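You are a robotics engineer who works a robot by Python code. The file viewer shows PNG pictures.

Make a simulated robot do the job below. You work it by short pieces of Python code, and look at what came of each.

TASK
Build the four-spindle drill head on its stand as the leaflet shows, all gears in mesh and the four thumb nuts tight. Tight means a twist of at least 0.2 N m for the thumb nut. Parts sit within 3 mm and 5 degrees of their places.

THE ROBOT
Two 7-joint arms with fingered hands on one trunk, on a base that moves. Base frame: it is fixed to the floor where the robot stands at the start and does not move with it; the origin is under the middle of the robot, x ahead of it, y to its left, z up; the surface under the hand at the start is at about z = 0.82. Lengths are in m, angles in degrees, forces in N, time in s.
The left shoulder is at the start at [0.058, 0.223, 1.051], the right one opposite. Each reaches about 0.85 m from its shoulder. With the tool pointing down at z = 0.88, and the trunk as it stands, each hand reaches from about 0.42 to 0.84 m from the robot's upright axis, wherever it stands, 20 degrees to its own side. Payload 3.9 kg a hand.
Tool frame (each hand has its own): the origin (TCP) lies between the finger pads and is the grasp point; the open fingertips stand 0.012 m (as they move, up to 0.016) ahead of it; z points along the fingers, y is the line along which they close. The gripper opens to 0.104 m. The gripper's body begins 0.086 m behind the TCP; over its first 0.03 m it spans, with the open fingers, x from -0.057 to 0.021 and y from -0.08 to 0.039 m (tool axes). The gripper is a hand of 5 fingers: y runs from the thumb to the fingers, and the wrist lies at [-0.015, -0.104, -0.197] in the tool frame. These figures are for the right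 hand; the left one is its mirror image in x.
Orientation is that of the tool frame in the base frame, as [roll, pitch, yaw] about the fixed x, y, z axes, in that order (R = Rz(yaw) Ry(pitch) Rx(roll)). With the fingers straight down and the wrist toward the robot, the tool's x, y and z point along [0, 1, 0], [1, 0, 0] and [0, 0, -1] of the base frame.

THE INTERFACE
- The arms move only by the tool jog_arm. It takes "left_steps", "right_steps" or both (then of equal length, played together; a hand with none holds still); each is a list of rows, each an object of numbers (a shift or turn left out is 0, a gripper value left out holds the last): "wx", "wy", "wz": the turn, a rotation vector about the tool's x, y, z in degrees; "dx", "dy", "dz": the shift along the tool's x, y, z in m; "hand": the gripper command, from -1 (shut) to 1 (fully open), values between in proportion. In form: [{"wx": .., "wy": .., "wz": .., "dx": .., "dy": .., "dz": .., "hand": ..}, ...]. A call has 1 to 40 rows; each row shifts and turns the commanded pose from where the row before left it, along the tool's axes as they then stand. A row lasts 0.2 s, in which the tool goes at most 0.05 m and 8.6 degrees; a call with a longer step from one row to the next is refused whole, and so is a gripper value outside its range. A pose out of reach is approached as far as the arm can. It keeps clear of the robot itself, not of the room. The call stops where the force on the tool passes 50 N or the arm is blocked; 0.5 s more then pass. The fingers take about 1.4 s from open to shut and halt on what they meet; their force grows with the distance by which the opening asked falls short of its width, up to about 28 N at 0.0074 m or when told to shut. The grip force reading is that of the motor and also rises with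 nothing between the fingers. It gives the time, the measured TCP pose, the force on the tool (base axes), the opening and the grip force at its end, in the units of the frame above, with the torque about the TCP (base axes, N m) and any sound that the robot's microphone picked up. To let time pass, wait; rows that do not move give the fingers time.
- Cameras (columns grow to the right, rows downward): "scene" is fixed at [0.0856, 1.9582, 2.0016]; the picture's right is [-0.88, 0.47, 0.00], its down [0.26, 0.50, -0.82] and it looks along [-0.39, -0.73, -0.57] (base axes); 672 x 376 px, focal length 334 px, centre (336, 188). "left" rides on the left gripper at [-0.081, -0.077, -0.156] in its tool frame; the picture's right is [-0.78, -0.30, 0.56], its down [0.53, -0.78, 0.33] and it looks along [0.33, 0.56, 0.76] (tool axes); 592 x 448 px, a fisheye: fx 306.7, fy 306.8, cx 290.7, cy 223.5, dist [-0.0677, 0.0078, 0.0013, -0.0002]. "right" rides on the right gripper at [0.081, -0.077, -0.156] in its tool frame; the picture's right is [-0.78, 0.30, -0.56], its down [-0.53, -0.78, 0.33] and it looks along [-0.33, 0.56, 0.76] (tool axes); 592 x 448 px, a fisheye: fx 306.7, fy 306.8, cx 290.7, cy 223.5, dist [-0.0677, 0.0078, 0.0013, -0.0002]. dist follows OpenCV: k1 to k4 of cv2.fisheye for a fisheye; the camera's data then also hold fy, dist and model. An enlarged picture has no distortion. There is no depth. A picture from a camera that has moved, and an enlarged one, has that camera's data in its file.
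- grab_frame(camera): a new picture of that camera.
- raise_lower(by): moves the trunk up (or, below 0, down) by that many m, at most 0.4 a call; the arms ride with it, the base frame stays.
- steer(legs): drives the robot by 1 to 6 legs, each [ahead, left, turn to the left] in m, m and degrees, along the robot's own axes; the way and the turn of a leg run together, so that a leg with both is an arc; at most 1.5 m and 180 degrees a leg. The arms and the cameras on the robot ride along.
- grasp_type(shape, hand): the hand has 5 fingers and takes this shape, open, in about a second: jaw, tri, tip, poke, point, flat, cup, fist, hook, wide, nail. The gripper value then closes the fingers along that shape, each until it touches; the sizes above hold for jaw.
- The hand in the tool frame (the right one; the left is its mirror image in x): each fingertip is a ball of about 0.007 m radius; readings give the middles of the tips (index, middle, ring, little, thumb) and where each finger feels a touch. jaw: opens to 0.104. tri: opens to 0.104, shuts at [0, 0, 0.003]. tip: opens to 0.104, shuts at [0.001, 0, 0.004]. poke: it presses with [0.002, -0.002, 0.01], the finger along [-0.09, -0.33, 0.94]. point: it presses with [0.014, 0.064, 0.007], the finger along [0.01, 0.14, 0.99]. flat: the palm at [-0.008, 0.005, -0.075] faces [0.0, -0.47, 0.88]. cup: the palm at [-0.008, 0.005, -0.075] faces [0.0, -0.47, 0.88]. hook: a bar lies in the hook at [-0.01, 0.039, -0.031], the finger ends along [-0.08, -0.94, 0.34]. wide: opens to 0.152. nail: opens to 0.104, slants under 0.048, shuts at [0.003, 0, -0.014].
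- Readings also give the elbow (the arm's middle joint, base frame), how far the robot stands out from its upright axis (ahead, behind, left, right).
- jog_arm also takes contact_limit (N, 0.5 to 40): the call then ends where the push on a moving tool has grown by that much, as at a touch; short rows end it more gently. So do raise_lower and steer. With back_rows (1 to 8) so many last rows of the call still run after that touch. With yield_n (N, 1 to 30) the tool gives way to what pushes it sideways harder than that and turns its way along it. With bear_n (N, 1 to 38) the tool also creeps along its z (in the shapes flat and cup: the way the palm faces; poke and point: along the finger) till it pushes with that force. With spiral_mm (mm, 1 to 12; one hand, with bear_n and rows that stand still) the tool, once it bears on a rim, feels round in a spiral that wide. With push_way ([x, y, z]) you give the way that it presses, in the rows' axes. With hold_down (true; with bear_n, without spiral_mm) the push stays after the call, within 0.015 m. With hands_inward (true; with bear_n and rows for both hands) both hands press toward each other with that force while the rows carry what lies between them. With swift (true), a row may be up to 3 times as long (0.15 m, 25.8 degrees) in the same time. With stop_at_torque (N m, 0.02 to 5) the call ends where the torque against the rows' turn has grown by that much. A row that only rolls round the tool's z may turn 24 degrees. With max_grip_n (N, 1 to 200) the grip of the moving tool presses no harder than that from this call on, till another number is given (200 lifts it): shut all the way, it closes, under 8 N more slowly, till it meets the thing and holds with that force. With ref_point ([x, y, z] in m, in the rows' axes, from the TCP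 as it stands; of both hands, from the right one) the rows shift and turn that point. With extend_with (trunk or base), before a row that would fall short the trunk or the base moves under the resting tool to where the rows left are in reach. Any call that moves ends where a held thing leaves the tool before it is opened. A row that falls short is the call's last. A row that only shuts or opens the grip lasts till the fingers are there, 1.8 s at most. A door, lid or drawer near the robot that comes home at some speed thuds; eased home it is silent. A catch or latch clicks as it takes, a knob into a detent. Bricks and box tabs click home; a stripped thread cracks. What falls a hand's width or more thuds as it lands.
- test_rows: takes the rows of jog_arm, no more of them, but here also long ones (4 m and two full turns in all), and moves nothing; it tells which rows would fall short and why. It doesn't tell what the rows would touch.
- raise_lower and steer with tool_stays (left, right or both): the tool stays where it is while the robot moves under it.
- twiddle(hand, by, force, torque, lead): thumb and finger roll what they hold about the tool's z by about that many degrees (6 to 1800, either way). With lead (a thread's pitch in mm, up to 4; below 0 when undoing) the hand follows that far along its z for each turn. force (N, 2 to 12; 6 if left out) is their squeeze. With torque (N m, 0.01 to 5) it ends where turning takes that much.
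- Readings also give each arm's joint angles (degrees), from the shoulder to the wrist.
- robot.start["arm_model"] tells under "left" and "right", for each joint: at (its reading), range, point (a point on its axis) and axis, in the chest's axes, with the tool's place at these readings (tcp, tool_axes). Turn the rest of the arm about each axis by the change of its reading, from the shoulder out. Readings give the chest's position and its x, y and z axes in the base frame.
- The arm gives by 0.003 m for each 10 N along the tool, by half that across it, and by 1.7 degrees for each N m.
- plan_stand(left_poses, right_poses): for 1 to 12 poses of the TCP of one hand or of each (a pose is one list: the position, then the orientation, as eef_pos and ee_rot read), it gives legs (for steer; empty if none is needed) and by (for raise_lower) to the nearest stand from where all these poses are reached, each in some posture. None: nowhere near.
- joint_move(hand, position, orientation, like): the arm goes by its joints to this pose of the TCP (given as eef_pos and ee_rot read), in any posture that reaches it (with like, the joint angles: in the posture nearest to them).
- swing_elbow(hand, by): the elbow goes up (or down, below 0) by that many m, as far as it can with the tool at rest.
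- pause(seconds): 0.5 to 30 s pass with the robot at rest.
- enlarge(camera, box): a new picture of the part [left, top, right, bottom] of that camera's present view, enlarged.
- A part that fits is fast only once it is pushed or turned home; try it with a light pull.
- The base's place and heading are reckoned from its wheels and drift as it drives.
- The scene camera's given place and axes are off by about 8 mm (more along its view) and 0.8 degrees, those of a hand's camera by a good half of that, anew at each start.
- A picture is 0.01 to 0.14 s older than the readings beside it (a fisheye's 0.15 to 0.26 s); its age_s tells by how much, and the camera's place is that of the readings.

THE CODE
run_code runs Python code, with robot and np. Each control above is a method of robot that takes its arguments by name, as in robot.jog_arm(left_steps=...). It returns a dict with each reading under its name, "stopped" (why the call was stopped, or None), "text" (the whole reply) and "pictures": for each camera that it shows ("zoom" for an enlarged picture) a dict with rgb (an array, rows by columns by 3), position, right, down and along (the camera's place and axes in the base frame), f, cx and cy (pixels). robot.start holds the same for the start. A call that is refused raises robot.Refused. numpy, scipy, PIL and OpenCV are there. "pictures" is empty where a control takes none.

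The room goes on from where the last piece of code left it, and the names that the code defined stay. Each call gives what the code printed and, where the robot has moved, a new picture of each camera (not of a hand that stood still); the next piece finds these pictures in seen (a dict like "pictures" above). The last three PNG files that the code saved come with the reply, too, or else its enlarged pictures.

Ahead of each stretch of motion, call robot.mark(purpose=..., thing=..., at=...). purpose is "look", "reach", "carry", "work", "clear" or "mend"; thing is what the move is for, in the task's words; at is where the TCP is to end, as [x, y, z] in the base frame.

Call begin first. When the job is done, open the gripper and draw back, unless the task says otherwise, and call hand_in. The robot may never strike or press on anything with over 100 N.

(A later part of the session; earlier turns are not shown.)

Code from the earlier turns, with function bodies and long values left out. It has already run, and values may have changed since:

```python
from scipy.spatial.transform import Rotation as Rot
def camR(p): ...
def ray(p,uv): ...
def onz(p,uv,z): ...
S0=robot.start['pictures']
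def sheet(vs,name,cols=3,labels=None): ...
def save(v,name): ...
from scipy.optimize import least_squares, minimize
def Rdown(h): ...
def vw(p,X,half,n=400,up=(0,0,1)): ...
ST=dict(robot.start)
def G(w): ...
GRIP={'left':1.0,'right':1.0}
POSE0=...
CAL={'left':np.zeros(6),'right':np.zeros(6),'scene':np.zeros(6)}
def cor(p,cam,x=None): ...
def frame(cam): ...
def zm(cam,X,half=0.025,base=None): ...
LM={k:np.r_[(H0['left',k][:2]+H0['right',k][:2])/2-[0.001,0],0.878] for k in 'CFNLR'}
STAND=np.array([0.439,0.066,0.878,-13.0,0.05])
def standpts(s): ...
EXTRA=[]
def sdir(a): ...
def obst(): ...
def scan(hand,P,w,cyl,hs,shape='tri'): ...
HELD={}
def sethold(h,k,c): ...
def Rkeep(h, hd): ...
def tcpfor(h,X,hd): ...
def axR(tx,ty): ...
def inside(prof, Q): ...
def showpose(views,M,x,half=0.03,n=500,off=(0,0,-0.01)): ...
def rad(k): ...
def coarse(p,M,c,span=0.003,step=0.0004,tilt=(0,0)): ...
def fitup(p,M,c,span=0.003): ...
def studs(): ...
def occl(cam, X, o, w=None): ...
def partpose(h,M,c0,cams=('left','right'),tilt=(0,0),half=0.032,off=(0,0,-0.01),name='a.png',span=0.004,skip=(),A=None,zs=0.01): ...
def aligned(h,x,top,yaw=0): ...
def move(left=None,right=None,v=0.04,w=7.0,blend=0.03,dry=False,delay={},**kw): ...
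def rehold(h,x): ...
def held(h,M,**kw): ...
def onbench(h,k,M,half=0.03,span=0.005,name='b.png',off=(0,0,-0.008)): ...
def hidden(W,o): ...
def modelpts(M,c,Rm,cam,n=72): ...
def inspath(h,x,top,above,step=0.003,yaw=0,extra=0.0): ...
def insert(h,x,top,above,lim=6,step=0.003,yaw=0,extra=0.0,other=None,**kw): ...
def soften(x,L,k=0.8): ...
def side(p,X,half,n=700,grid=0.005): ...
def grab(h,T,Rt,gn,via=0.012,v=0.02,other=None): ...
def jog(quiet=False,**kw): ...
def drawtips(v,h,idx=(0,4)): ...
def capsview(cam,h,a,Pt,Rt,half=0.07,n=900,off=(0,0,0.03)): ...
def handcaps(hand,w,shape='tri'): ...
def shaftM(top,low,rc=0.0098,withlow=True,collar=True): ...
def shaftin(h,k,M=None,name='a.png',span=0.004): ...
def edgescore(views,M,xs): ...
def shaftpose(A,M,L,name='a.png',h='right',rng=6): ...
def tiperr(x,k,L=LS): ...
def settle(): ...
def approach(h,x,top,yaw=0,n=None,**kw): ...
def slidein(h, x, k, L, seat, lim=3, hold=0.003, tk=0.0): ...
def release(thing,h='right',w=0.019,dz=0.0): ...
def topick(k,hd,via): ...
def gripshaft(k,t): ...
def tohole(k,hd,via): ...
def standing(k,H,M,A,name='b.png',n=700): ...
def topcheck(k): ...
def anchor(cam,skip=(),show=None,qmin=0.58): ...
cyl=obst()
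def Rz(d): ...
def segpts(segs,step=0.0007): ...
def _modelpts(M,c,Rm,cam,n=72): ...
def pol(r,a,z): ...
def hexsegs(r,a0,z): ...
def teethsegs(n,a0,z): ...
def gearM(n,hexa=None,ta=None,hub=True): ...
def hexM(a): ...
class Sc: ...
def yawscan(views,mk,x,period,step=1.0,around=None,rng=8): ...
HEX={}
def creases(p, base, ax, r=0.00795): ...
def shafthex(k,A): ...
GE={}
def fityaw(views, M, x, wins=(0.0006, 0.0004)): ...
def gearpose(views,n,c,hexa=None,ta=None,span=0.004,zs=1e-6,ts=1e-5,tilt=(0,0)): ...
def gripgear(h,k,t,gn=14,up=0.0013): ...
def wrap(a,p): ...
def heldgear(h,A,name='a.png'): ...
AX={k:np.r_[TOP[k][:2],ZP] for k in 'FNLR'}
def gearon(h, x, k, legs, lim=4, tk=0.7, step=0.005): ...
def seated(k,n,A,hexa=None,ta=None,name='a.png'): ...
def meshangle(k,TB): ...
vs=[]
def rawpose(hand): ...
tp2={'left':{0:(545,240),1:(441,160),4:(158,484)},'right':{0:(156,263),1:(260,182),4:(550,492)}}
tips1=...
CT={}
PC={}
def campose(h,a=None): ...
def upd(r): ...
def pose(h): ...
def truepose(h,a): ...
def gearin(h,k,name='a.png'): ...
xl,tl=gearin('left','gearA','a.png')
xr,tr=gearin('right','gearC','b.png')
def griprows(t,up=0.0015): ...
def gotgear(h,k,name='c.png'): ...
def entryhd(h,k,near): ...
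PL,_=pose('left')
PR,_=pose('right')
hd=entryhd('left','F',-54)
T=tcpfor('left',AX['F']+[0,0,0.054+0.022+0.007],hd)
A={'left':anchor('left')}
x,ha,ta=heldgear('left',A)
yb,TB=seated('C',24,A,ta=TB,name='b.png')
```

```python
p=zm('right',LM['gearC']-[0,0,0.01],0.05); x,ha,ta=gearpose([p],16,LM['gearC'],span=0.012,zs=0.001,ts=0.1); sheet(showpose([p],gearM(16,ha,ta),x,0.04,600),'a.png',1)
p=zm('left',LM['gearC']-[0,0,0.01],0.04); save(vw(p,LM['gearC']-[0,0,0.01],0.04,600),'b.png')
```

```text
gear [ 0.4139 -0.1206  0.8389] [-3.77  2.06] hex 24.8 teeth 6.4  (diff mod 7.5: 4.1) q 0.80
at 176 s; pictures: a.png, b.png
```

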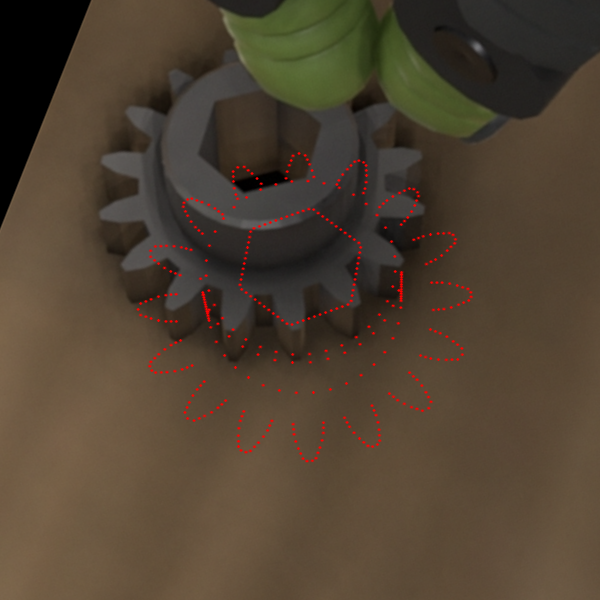

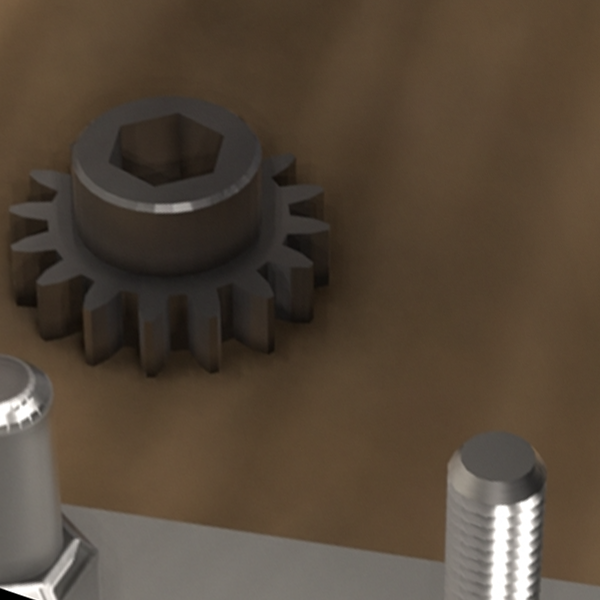

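```python
v=vw(p,LM['gearC']-[0,0,0.01],0.04,600); c0=onz(v,(166,150),0.842)[0]; print(c0)
pr=zm('right',c0-[0,0,0.01],0.04); x,ha,ta=gearpose([pr],16,c0,span=0.006,zs=0.0005,ts=0.01); sheet(showpose([pr],gearM(16,ha,ta),x,0.04,600),'a.png',1)
LM['gearC']=np.r_[x[:2],0.842]; GE['gearC'].update(hex=ha,ta=ta)
def options(g,k,hp):
    d0=wrap(HEX[k]-GE[g]['hex'],60)
    print(g,k,[(float(round(hp-(d0+60*j)-wrap(meshangle(k,TB)-GE[g]['ta']-d0-60*j,22.5),1)),'twist',float(round(wrap(meshangle(k,TB)-GE[g]['ta']-d0-60*j,22.5),1))) for j in (-1,0,1)])
options('gearC','R',-62)
rk={}
for i,s in enumerate(np.arange(-0.024,0.2,0.008)):
    for j,o in enumerate((-0.011,0.011)): q=np.array([0.4835,-0.169,0])+s*sdir(-90)+o*sdir(0); rk['rack%d_%d'%(i,j)]=(q[0],q[1],0.009,0.874)
for i,s in enumerate(np.arange(-0.085,0.086,0.01)): q=STAND[:3]+0.085*sdir(-90)+s*sdir(0); rk['plate%d'%i]=(q[0],q[1],0.006,0.884)
scan('right',LM['gearC'],0.039,rk,range(-110,41,10))
```

```text
[ 0.4203 -0.1391  0.842 ]
gear [ 0.4205 -0.1371  0.8424] [-0.05  0.11] hex 20.8 teeth 16.9  (diff mod 7.5: 3.6) q 0.93
gearC R [(18.0, 'twist', -4.7), (-49.5, 'twist', 2.8), (-117.0, 'twist', 10.3)]
right -110:36 -100:29 -90:21 -80:14 -70:8 -60:3 -50:-1 -40:-4 -30:-7 -20:-9 -10:-10 0:-10 10:-9 20:-1 30:-2 40:-4
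at 176 s; pictures: a.png
```

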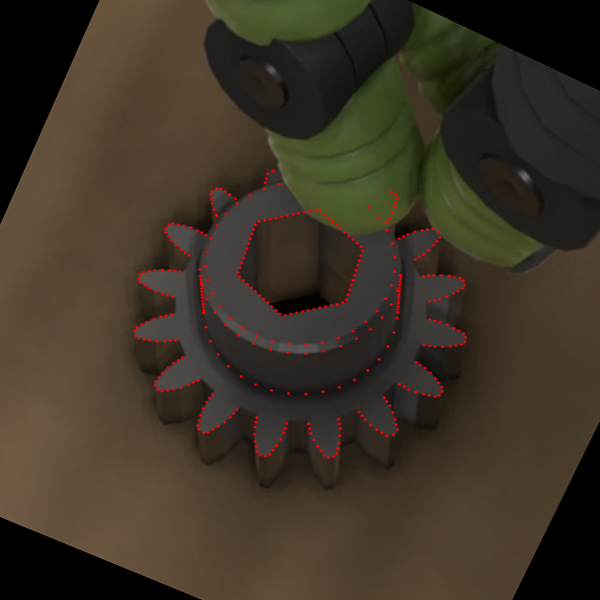

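```python
options('gearC','N',7); options('gearD','R',-61)
rehold('left',np.r_[pose('left')[0]+pose('left')[1]@np.array([0,-0.0017,-0.0006]),np.radians([1.0,0])]); HELD['left'].update(hex=43.0-HELD['left']['hd'],ta=1.6-HELD['left']['hd'])
PL,_=pose('left'); PR,_=pose('right'); hd=entryhd('left','F',-54)-0.8; print(hd)
T=tcpfor('left',AX['F']+[0,0,0.054+0.022+0.007],hd)
TR=LM['gearD']+[0,0,0.0005]-Rdown(-98)@[0,0.0005,0]
robot.mark(purpose='carry',thing='small gear',at=T.tolist())
r=move(left=[((0.505,0.16,0.995),Rkeep('left',hd)),((T[0],T[1],0.995),),(T,)],right=[((0.37,-0.12,0.915),Rdown(-65),G(0.025)),(TR+[0,0,0.05],Rdown(-98),G(0.039)),(TR,)],blend=0.025); assert not r['stopped']; settle()
A={'left':anchor('left')}
x,ha,ta=heldgear('left',A)
print('bore bottom - axis',(x[:3]+axR(*x[3:])@[0,0,-0.022]-AX['F'])*1000,'hex off',wrap(HEX['F']-ha,60),'mesh twist',wrap(meshangle('F',TB)-ta,22.5))
xr,tr=gearin('right','gearD','b.png'); print(pose('right')[0],rawpose('right')[0])
```

```text
gearC N [(87.0, 'twist', 8.3), (42.0, 'twist', -6.7), (-25.5, 'twist', 0.8)]
gearD R [(12.7, 'twist', 9.7), (-32.3, 'twist', -5.3), (-99.8, 'twist', 2.2)]
left in hand mm [-0.  -1.7 -0.6]
-55.13249097758215
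t 179.5 stopped: None
  left [0.4916 0.0568 0.9679] hd -55.3 tilt -0.7 -0.3 F [0.0, -0.5, -0.8] M [0.01, 0.01, 0.01] open 0.0176 grip 13.4
  right [ 0.3104 -0.117   0.8424] hd -98.1 tilt -0.2 0.0 F [-0.2, 0.6, -0.2] M [0.02, 0.0, 0.01] open 0.0388 grip 0.1
   > left_touch: [[-0.0071, 0.0118, 0.0042], [0.0066, 0.0112, 0.0037], -, -, [0.0, -0.0127, 0.003]]
   > left joints allow a turn about the tool's z of: [160.0, -190.0]
   > right joints allow a turn about the tool's z of: [170.0, -50.0]
    left meas-cmd mm [-1.  -0.7  0.4] deg [ 0.2 -0.1 -0.4]
    right meas-cmd mm [-1.9  2.7 -0.1] deg [ 0.  -0.1 -0.1]
left anchor ['sFL', 'sNL', 'sNR', 'sFR'] res [0.02 0.03 0.04 0.01] off [ 0.08  1.57 -0.91] [ 0.01 -0.01 -0.02]
gear [0.491  0.0578 0.9666] [-0.05  0.25] hex 44.9 teeth 3.6  (diff mod 7.5: 3.7) q 0.95
turned in hand -1.5 hex 45.0 in tool [ 0.0371 -1.2486  1.3002]
bore bottom - axis [ 1.2536  1.7858 60.5391] hex off 2.4506330980060937 mesh twist 0.7876436711299277
gear [ 0.3112 -0.1178  0.841 ] [-0.  0.] hex 29.5 teeth 10.9  (diff mod 7.5: 3.9) q 0.96
top in tool [-0.5359  0.057   0.2185]
[ 0.3117 -0.1178  0.8413] [ 0.3129 -0.1209  0.844 ]
at 180 s; pictures: scene, right, left, a.png, b.png
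```

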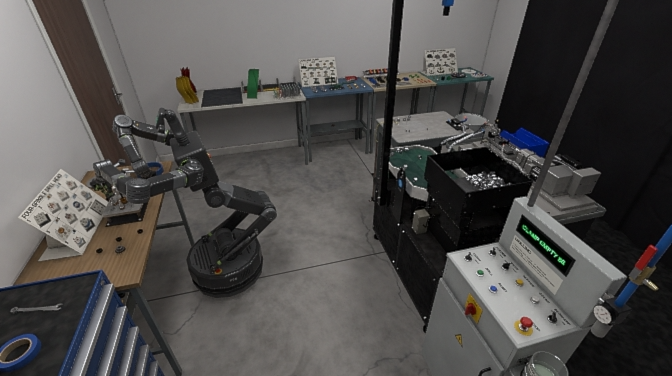

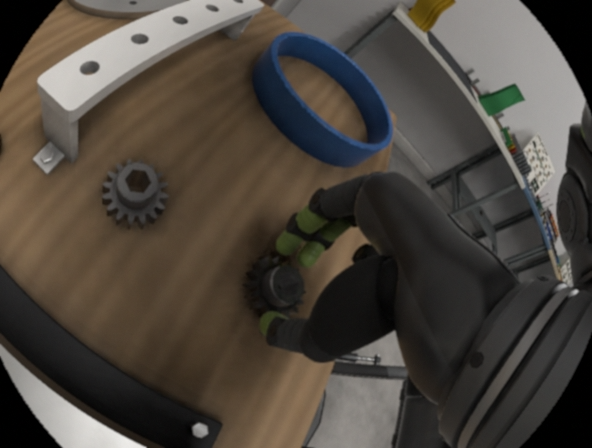

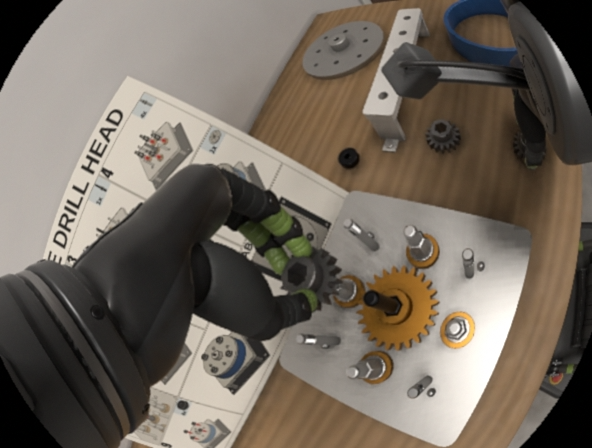

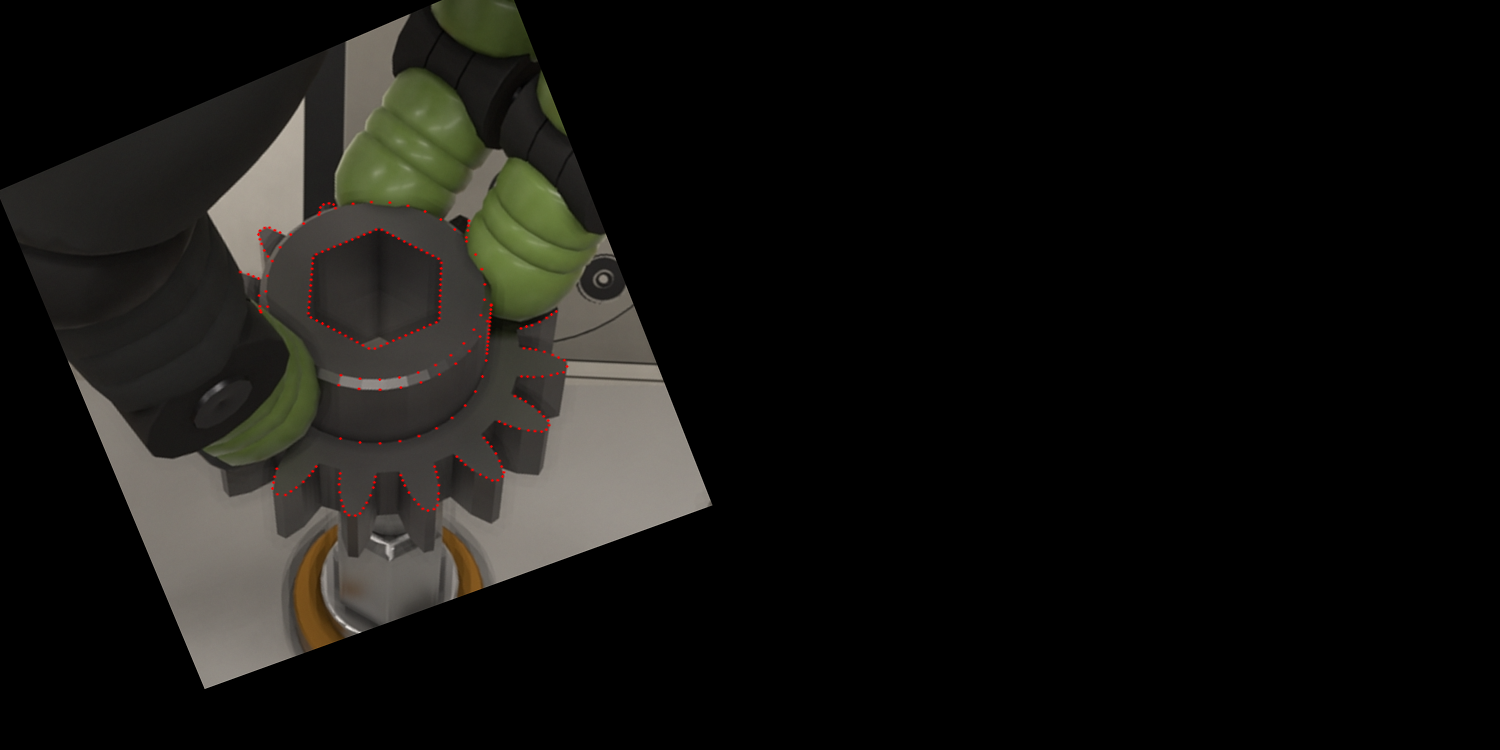

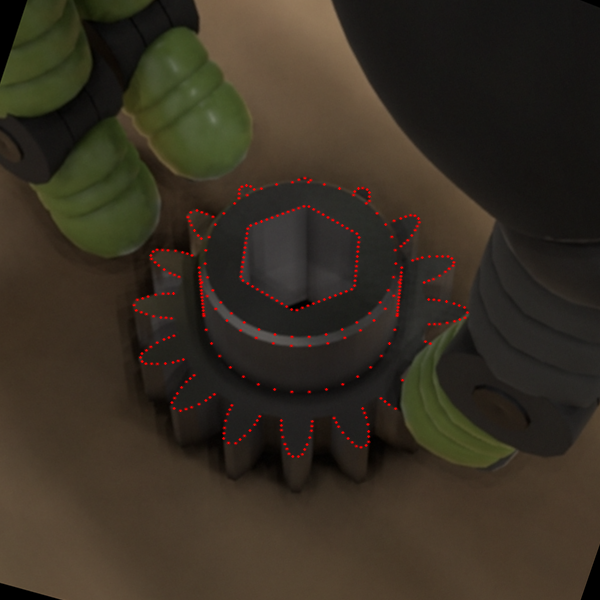

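```python
import inspect
robot.mark(purpose='carry',thing='small gear',at=(AX['F']+[0,0,0.037]).tolist())
r=gearon('left',x,'F',[(0.078,1.5),(0.058,1.5),(0.048,1.2),(0.037,0.8)])
print(r['stopped']); settle(); print(ST['left_force'] if 'left_force' in ST else [k for k in ST])
A={'left':anchor('left')}
y,a=seated('F',16,A,name='a.png'); print('mesh want',meshangle('F',TB)%22.5, pose('left')[0])
```

```text
t 182.9 stopped: None
  left [0.4908 0.0551 0.9217] hd -54.1 tilt -1.1 -0.3 F [-0.1, -0.9, -1.3] M [-0.02, 0.03, 0.0] open 0.0176 grip 12.9
   > left_touch: [[-0.0058, 0.012, 0.0038], [0.0067, 0.0104, 0.0041], -, -, [0.0001, -0.0131, 0.0043]]
   > left joints allow a turn about the tool's z of: [170.0, -180.0]
    left meas-cmd mm [-0.5 -0.4 -0.2] deg [-0.1 -0.1  0. ]
to go mm [ 0.396   0.1618 -0.6016]
None
[0.4, 0.4, -0.4]
left anchor ['sNL', 'sNR', 'sFR'] res [0.05 0.03 0.04] off [ 0.16  1.62 -1.3 ] [0.03 0.   0.02]
F hub top - axis [-0.06 -0.29 36.76] tilt [ 0.07 -0.21] teeth 6.01 q 0.83
mesh want 4.437010573123814 [0.4905 0.0545 0.9221]
at 183 s; pictures: scene, left, a.png
```

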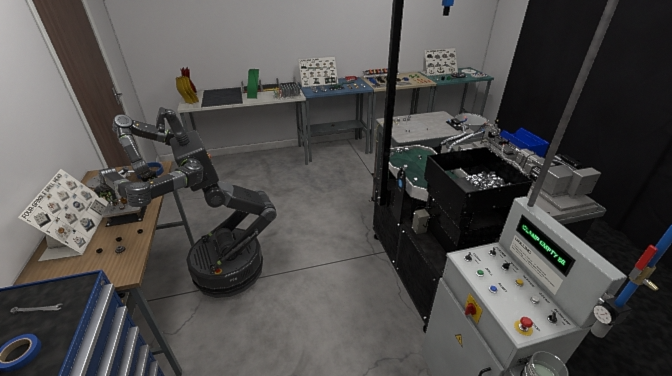

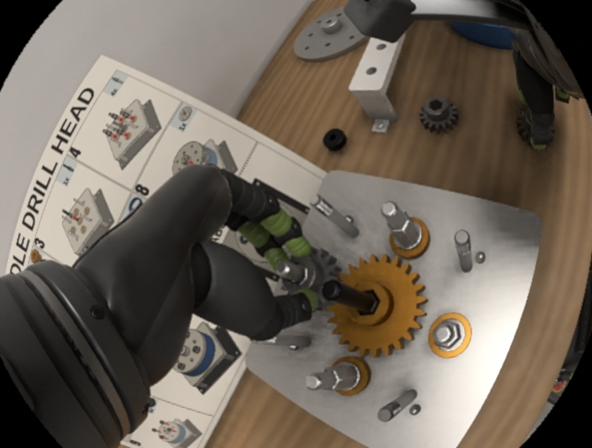

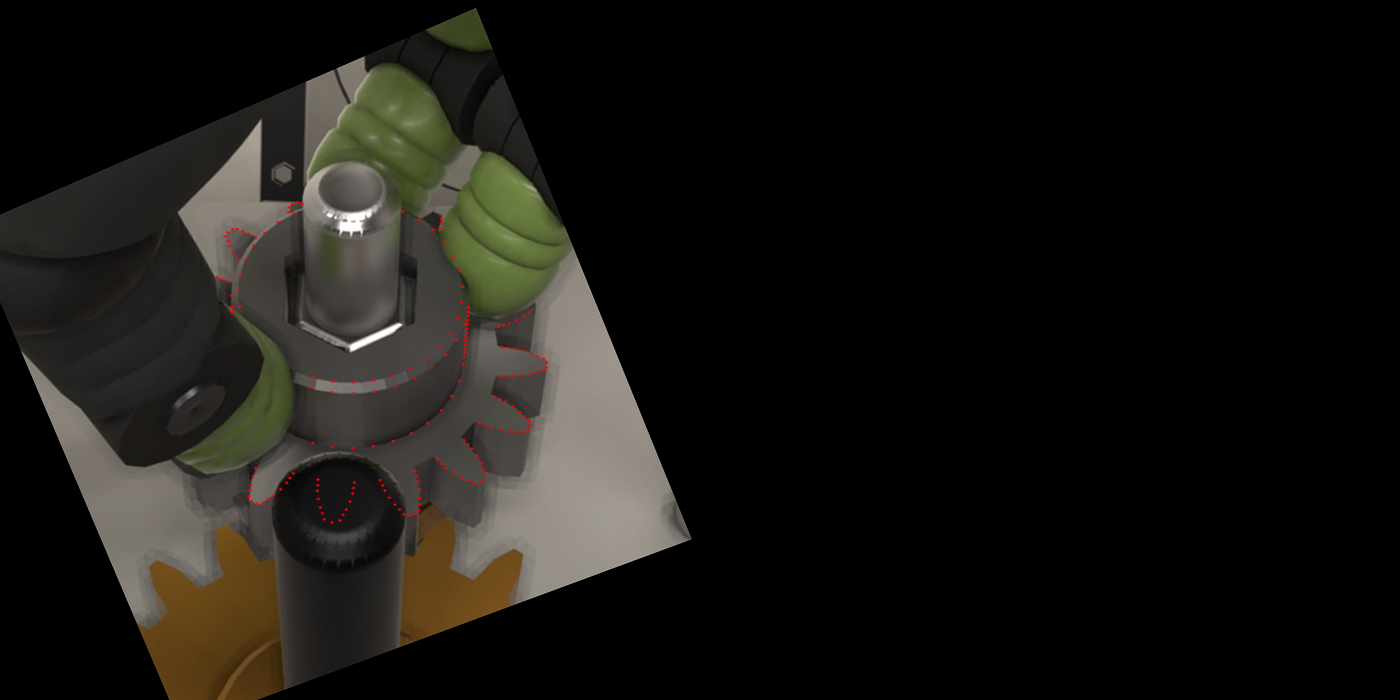

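```python
release('small gear','left',w=0.031,dz=0.002)
robot.mark(purpose='reach',thing='small gear',at=pose('right')[0].tolist())
r=jog(right_steps=griprows(tr,up=-0.0003),max_grip_n=13)
settle()
gotgear('right','gearD',name='c.png')
A={'left':anchor('left')}
y,a=seated('F',16,A,name='a.png')
yb,TB=seated('C',24,A,ta=TB,name='b.png')
print(HELD['right'])
```

```text
left meas-cmd mm [-1.1 -2.6  0.1] deg [-0.3 -0.1  0. ]
t 186.8 stopped: None
  right [ 0.3125 -0.118   0.8415] hd -98.1 tilt -0.2 0.1 F [-0.8, 1.2, -0.3] M [-0.02, 0.01, -0.03] open 0.0216 grip 9.5
   > left_mean force: [0.18, 0.2, 0.0]
   > right_mean force: [0.11, -0.35, -0.06]
   > right_touch: [[0.0058, 0.0112, 0.004], [-0.0057, 0.0129, 0.0042], -, -, [-0.0003, -0.0125, 0.0028]]
   > right joints allow a turn about the tool's z of: [170.0, -50.0]
    right meas-cmd mm [ 0.7  0.9 -0.5] deg [ 0.  -0.1 -0.2]
gear [ 0.3121 -0.1178  0.8426] [0. 0.] hex 28.3 teeth 9.6  (diff mod 7.5: 3.9) q 0.95
top in tool [-0.31   -0.2484 -1.0109]
left anchor ['sNL', 'sNR', 'sFR'] res [0.05 0.01 0.01] off [-0.29  2.18 -1.98] [ 0.03 -0.   -0.  ]
F hub top - axis [-0.81 -0.82 34.26] tilt [1.79 0.71] teeth 6.26 q 0.71
C hub top - axis [ 0.26 -0.19 33.04] tilt [0.07 0.21] teeth 13.26 q 0.97
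{'k': 'gearD', 't': array([-0.0003, -0.0002, -0.001 ]), 'Rg': array([[ 0.99  , -0.1407,  0.0005],
       [-0.1407, -0.99  , -0.0036],
       [ 0.001 ,  0.0035, -1.    ]]), 'hd': np.float64(-98.0902996890356), 'hex': np.float64(126.3456601868818), 'ta': np.float64(107.69929087193587)}
at 187 s; pictures: scene, right, left, c.png, a.png, b.png
```

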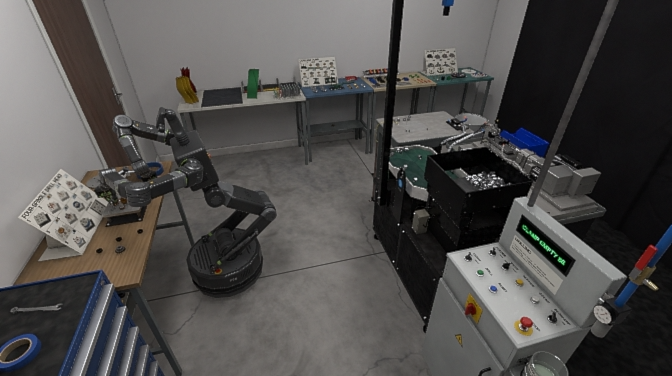

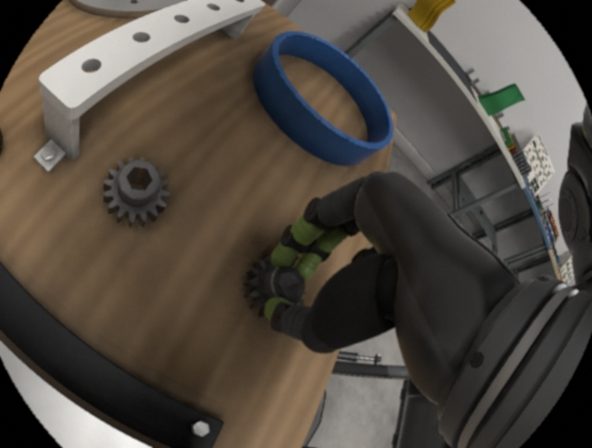

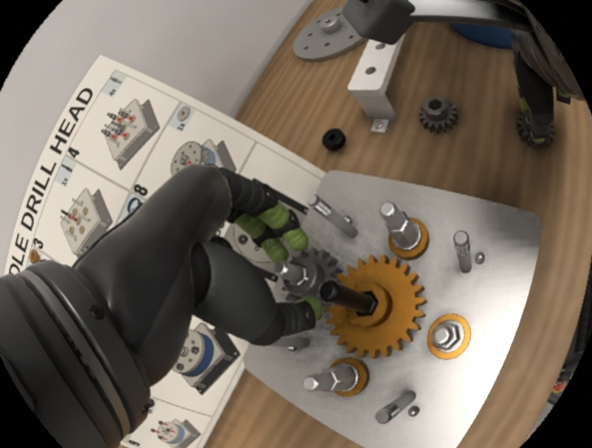

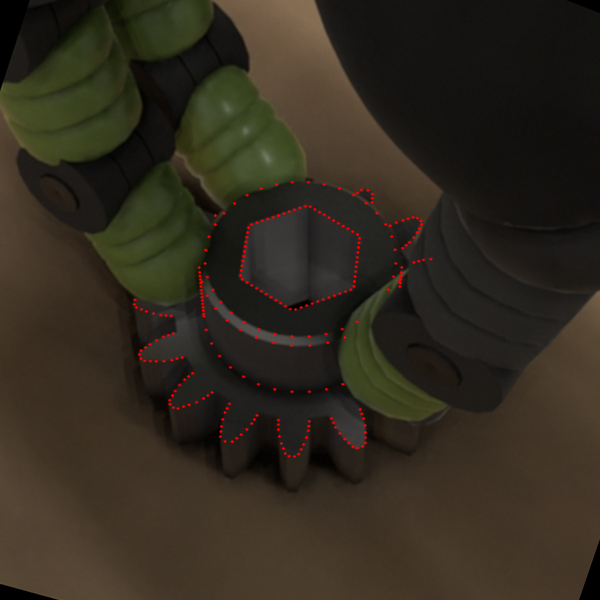

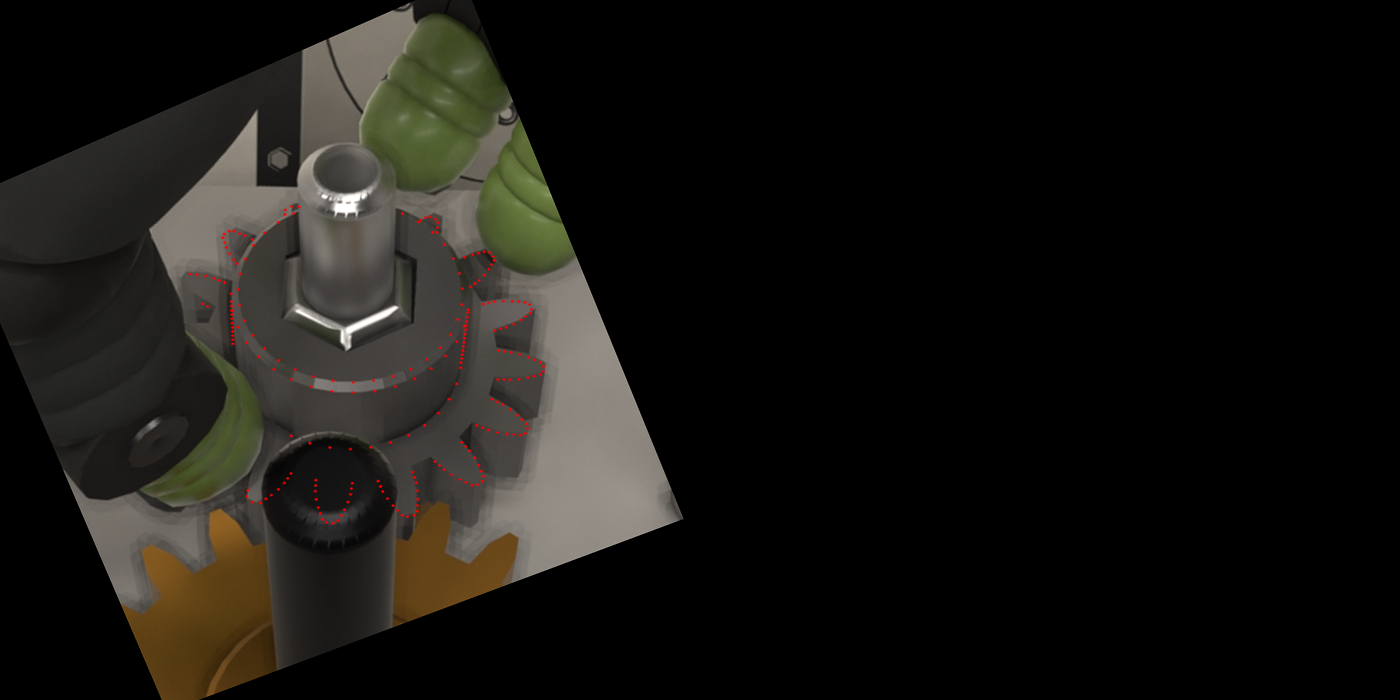

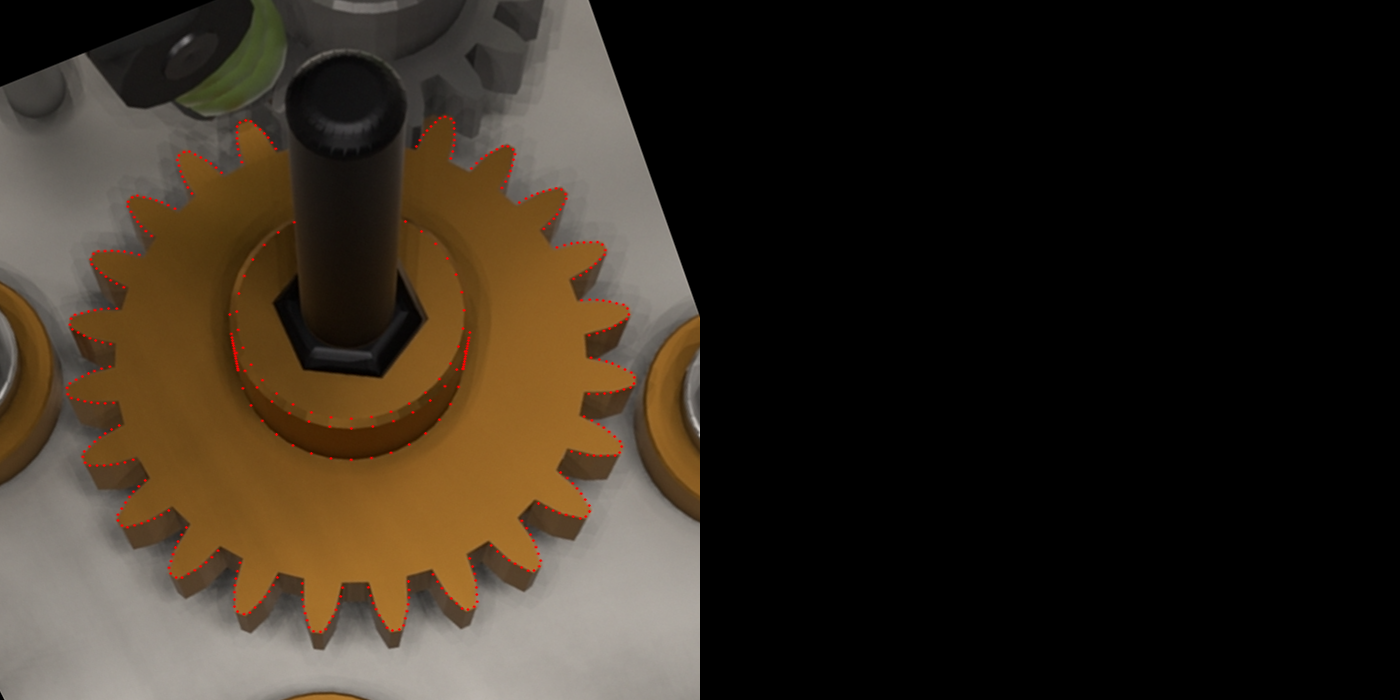

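```python
a,o1=shafthex('R',A); a2,o2=shafthex('L',A); sheet(o1+o2,'a.png',2)
print(HEX)
hd=entryhd('right','R',-61); print('entry hd',hd,'twist',wrap(meshangle('R',TB)-(HELD['right']['ta']+hd),22.5))
options('gearB','L',37)
scan('right',AX['R']+[0,0,0.035],0.031,{k:v for k,v in cyl.items() if k not in('R','spR')},range(-90,-30,5))
print(cyl)
```

```text
hex R 2.5 [(np.float64(2.5), np.float64(2.5))] top off [-0.47  0.38  0.48]
hex L 13.0 [(np.float64(13.0), np.float64(3.8))] top off [-0.64 -1.1   0.3 ]
{'C': 5.0, 'F': np.float64(47.5), 'N': np.float64(52.5), 'L': np.float64(12.5), 'R': np.float64(5.5), 'C2': np.float64(6.5)}
entry hd -60.8456601868818 twist 2.4174373150449924
gearB L [(108.9, 'twist', 10.5), (63.9, 'twist', -4.5), (-3.6, 'twist', 3.0)]
right -90:-2 -85:1 -80:4 -75:7 -70:10 -65:13 -60:13 -55:10 -50:7 -45:4 -40:1 -35:-2
{'FL': (np.float64(0.4929581712591787), np.float64(0.10022217812328749), 0.004, np.float64(0.9470281787018526)), 'NL': (np.float64(0.4071575294143547), np.float64(0.1197733893138054), 0.004, np.float64(0.9470281787018526)), 'NR': (np.float64(0.38760631822383673), np.float64(0.033972747468981386), 0.004, np.float64(0.9470281787018526)), 'FR': (np.float64(0.4734069600686608), np.float64(0.014421536278463473), 0.004, np.float64(0.9470281787018526)), 'drive': (np.float64(0.44028224474150773), np.float64(0.06709746279613443), 0.005, np.float64(0.9650281787018525)), 'F': (np.float64(0.4890362181125702), np.float64(0.05598799777047121), 0.005, np.float64(0.9385281787018526)), 'N': (np.float64(0.39152827137044527), np.float64(0.07820692782179765), 0.005, np.float64(0.9385281787018526)), 'L': (np.float64(0.45139170976717097), np.float64(0.1158514361671969), 0.005, np.float64(0.9385281787018526)), 'R': (np.float64(0.4291727797158445), np.float64(0.018343489425071975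), 0.005, np.float64(0.9385281787018526))}
at 187 s; pictures: a.png
```

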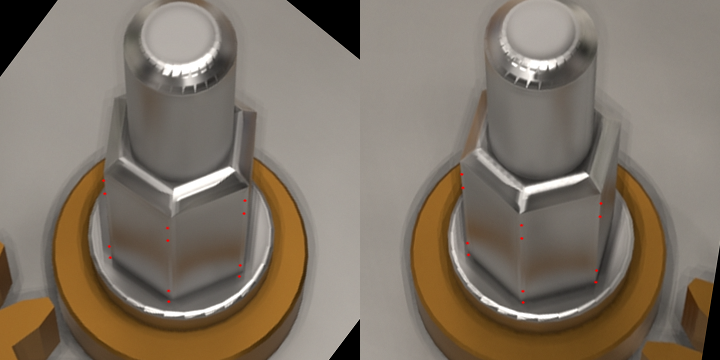

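```python
HEX['R']=4.0; HEX['L']=12.8
hd=entryhd('right','R',-61)
Pl,Rl=pose('left'); Pr,Rr=pose('right')
B=np.array([0.4814,0.3917,0.842]); LM['gearB']=B.copy()
X=tcpfor('right',AX['R']+[0,0,0.0835],hd); print(X)
robot.mark(purpose='carry',thing='small gear',at=X.tolist())
L=[(Pl+[0,0,0.03],Rl,GRIP['left']),(np.r_[Pl[:2],0.99],Rl,GRIP['left']),(np.array([0.485,0.2,0.995]),Rdown(-30),G(0.035)),(B+[0,0,0.07],Rdown(-3.6),G(0.04)),(B+[0,0,0.03],Rdown(-3.6),G(0.04))]
Rr_=[(Pr+[0,0,0.03],Rr,-1),(np.r_[Pr[:2]+[0.02,0.01],0.95],Rkeep('right',-92),-1),(np.r_[X[:2]+[-0.04,-0.05],0.995],Rkeep('right',hd-5),-1),(np.r_[X[:2],0.99],Rkeep('right',hd),-1),(X,Rkeep('right',hd),-1)]
print(GRIP)
rows,t=move(left=L,right=Rr_,dry=True,v=0.035,delay={'right':3}); print(len(rows['left_steps']),t[:300])
r=move(left=L,right=Rr_,v=0.035,delay={'right':3}); settle()
A={'right':anchor('right')}
x,ha,ta=heldgear('right',A,'a.png')
b=x[:3]+axR(*x[3:])@[0,0,-0.022]; print('bottom-axis',(b-AX['R'])*1000,'hex off',wrap(HEX['R']-ha,60),'mesh',wrap(meshangle('R',TB)-ta,22.5))
xl,tl_=gearin('left','gearB','b.png')
```

```text
[0.4295 0.0177 0.9665]
{'left': -0.40384615384615385, 'right': -1.0}
15 every row is in reach
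left fingertips at the last pose, as now bent (base frame): [[0.504, 0.383, 0.87], [0.505, 0.401, 0.87], [0.476, 0.419, 0.93], [0.476, 0.43, 0.936], [0.457, 0.395, 0.871]]
right fingertips at the last pose, as now bent (base frame): [[0.442, 0.008, 0.965], [0.427, -0.003, 0.965
t 191.5 stopped: None
  left [0.4819 0.3939 0.8744] hd -3.7 tilt -0.0 0.4 F [0.5, 0.3, -0.5] M [-0.02, 0.0, 0.01] open 0.039 grip 0.0
  right [0.4271 0.0175 0.9674] hd -62.1 tilt 0.0 0.1 F [0.2, 0.1, -1.2] M [0.0, -0.03, 0.0] open 0.0192 grip 13.3
   > right_touch: [[0.0073, 0.0109, 0.0047], [-0.007, 0.0114, 0.0044], -, -, [0.0009, -0.0115, 0.0033]]
   > left joints allow a turn about the tool's z of: [190.0, -150.0]
   > right joints allow a turn about the tool's z of: [240.0, -130.0]
    left meas-cmd mm [-0.5 -0.6  1. ] deg [ 0.1 -0.2 -0.1]
    right meas-cmd mm [-1.8  0.3  0.6] deg [ 0.2 -0.   0.1]
right anchor ['sFL', 'sNL', 'sFR'] res [0.06 0.07 0.07] off [ 0.99 -0.85  0.48] [ 0.01 -0.03 -0.04]
gear [0.4269 0.016  0.9683] [0.35 0.24] hex 3.4 teeth 0.6  (diff mod 7.5: 4.7) q 0.90
turned in hand -0.1 hex 4.2 in tool [-0.8538  1.2952 -0.9195]
bottom-axis [-2.2561 -1.694  62.2506] hex off -0.19994827834426587 mesh 3.7174890367007123
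gear [0.4813 0.3946 0.8415] [-0.  0.] hex 35.1 teeth 8.7  (diff mod 7.5: 3.6) q 0.99
top in tool [ 0.444  -0.4873 32.7976]
at 192 s; pictures: scene, right, left, a.png, b.png
```

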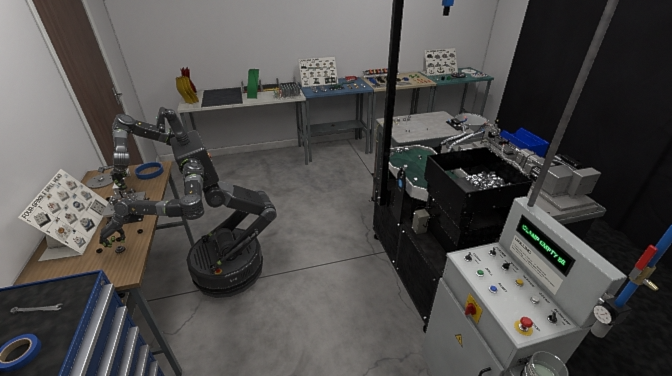

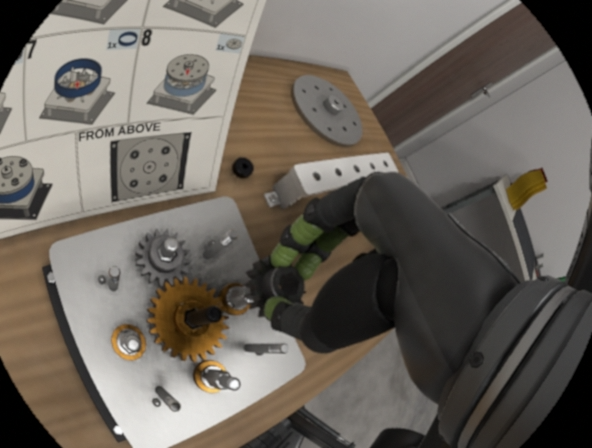

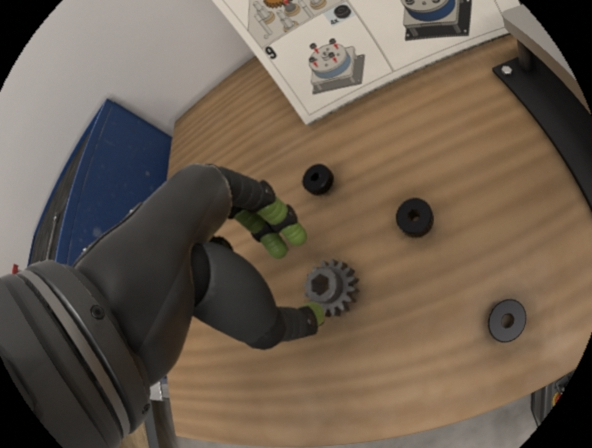

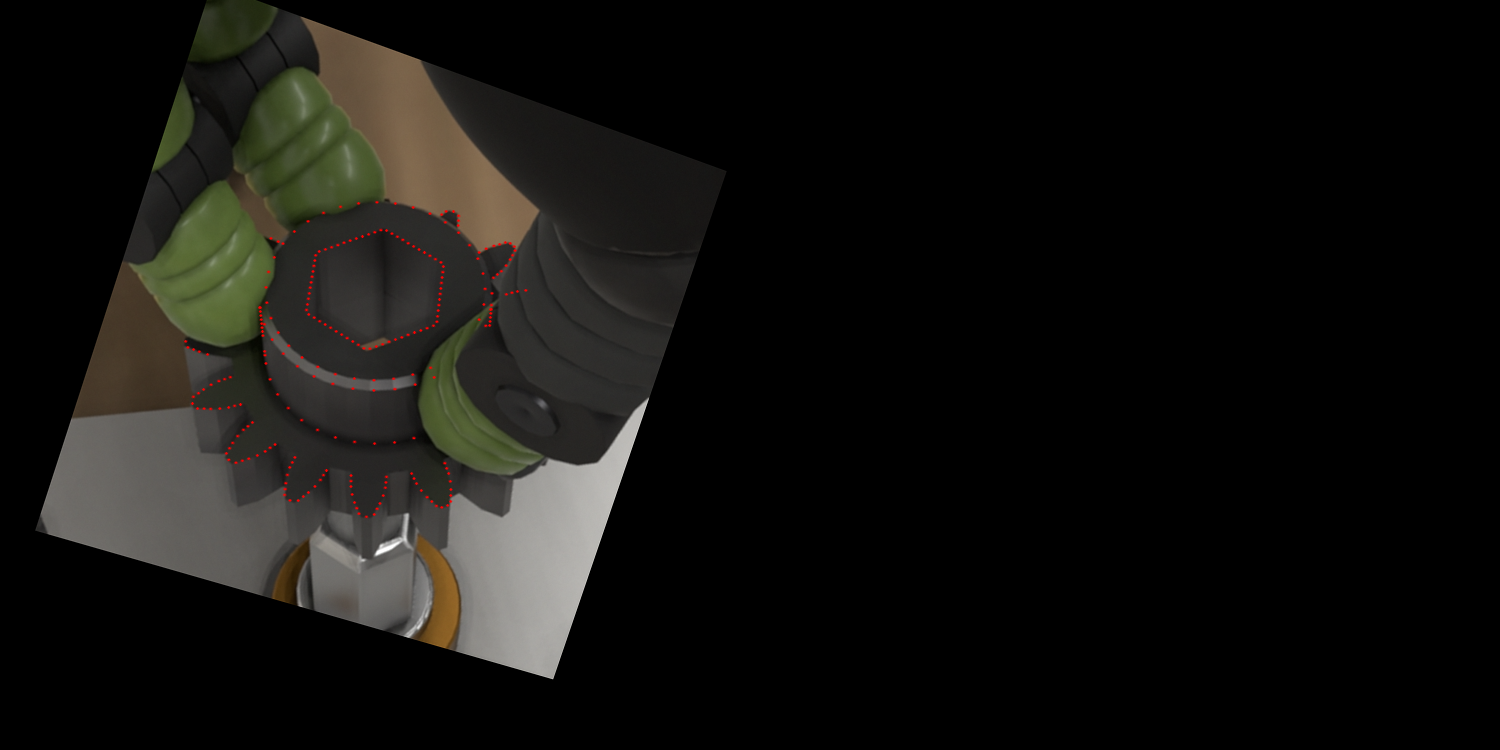

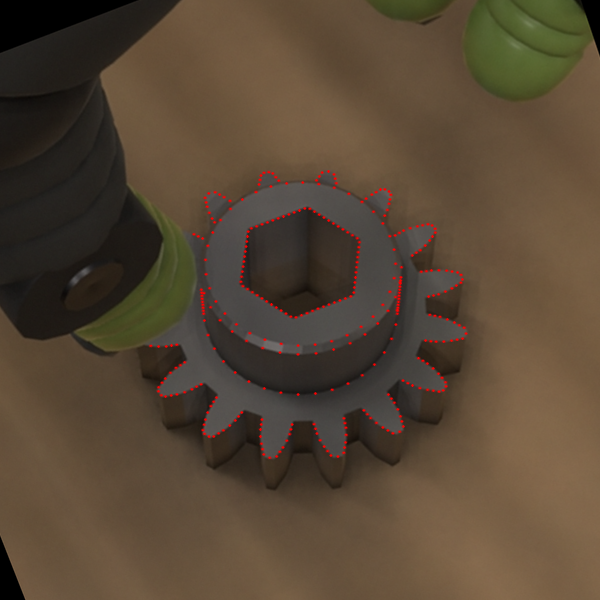

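```python
robot.mark(purpose='carry',thing='small gear',at=(AX['R']+[0,0,0.037]).tolist())
r=gearon('right',x,'R',[(0.078,0.5),(0.054,0.7),(0.047,3.4),(0.037,3.6)])
print(r['stopped'])
if not r['stopped']:
    robot.mark(purpose='reach',thing='small gear',at=LM['gearB'].tolist())
    d=tl_-[0,0.0008,0.003]
    jog(left_steps=[dict(dx=float(d[0]*s),dy=float(d[1]*s),dz=float(d[2]*s)) for s in (0.3,0.4,0.2,0.1)])
settle()
A={'right':anchor('right')}
y,a=seated('R',16,A,name='a.png'); print('mesh want',meshangle('R',TB)%22.5)
xl,tl_=gearin('left','gearB','b.png')
```

```text
t 194.9 stopped: None
  right [0.4309 0.0191 0.9214] hd -58.6 tilt -0.4 0.2 F [-0.5, 0.0, -0.9] M [0.02, 0.03, -0.02] open 0.0192 grip 12.8
   > right_touch: [[0.0064, 0.0109, 0.004], [-0.007, 0.0121, 0.0047], -, -, [-0.0012, -0.012, 0.0032]]
   > right joints allow a turn about the tool's z of: [250.0, -130.0]
    right meas-cmd mm [-0.1  0.3  2. ] deg [ 0.2 -0.1 -0. ]
to go mm [ 1.6835 -0.1762  1.3403]
None
t 196.1 stopped: None
  left [0.4808 0.3953 0.8454] hd -3.7 tilt -0.0 0.4 F [-0.1, -0.6, 0.7] M [-0.04, -0.01, 0.0] open 0.039 grip 0.1
   > right_touch: [[0.0063, 0.0111, 0.0044], [-0.0061, 0.0119, 0.0042], -, -, [-0.0015, -0.0119, 0.0027]]
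   > left joints allow a turn about the tool's z of: [190.0, -140.0]
    left meas-cmd mm [-0.2  0.2  1.8] deg [ 0.2 -0.2 -0.1]
right anchor ['sFL', 'sNL', 'sFR'] res [0.11 0.03 0.08] off [0.64 0.09 1.29] [ 0.02 -0.01 -0.03]
R hub top - axis [ 0.78  0.11 37.71] tilt [-0.09  0.09] teeth 5.26 q 0.77
mesh want 4.2710680000990635
gear [0.4824 0.3955 0.8417] [-0.  0.] hex 35.1 teeth 8.8  (diff mod 7.5: 3.6) q 0.99
top in tool [0.4382 1.6219 3.8033]
at 197 s; pictures: scene, right, left, a.png, b.png
```

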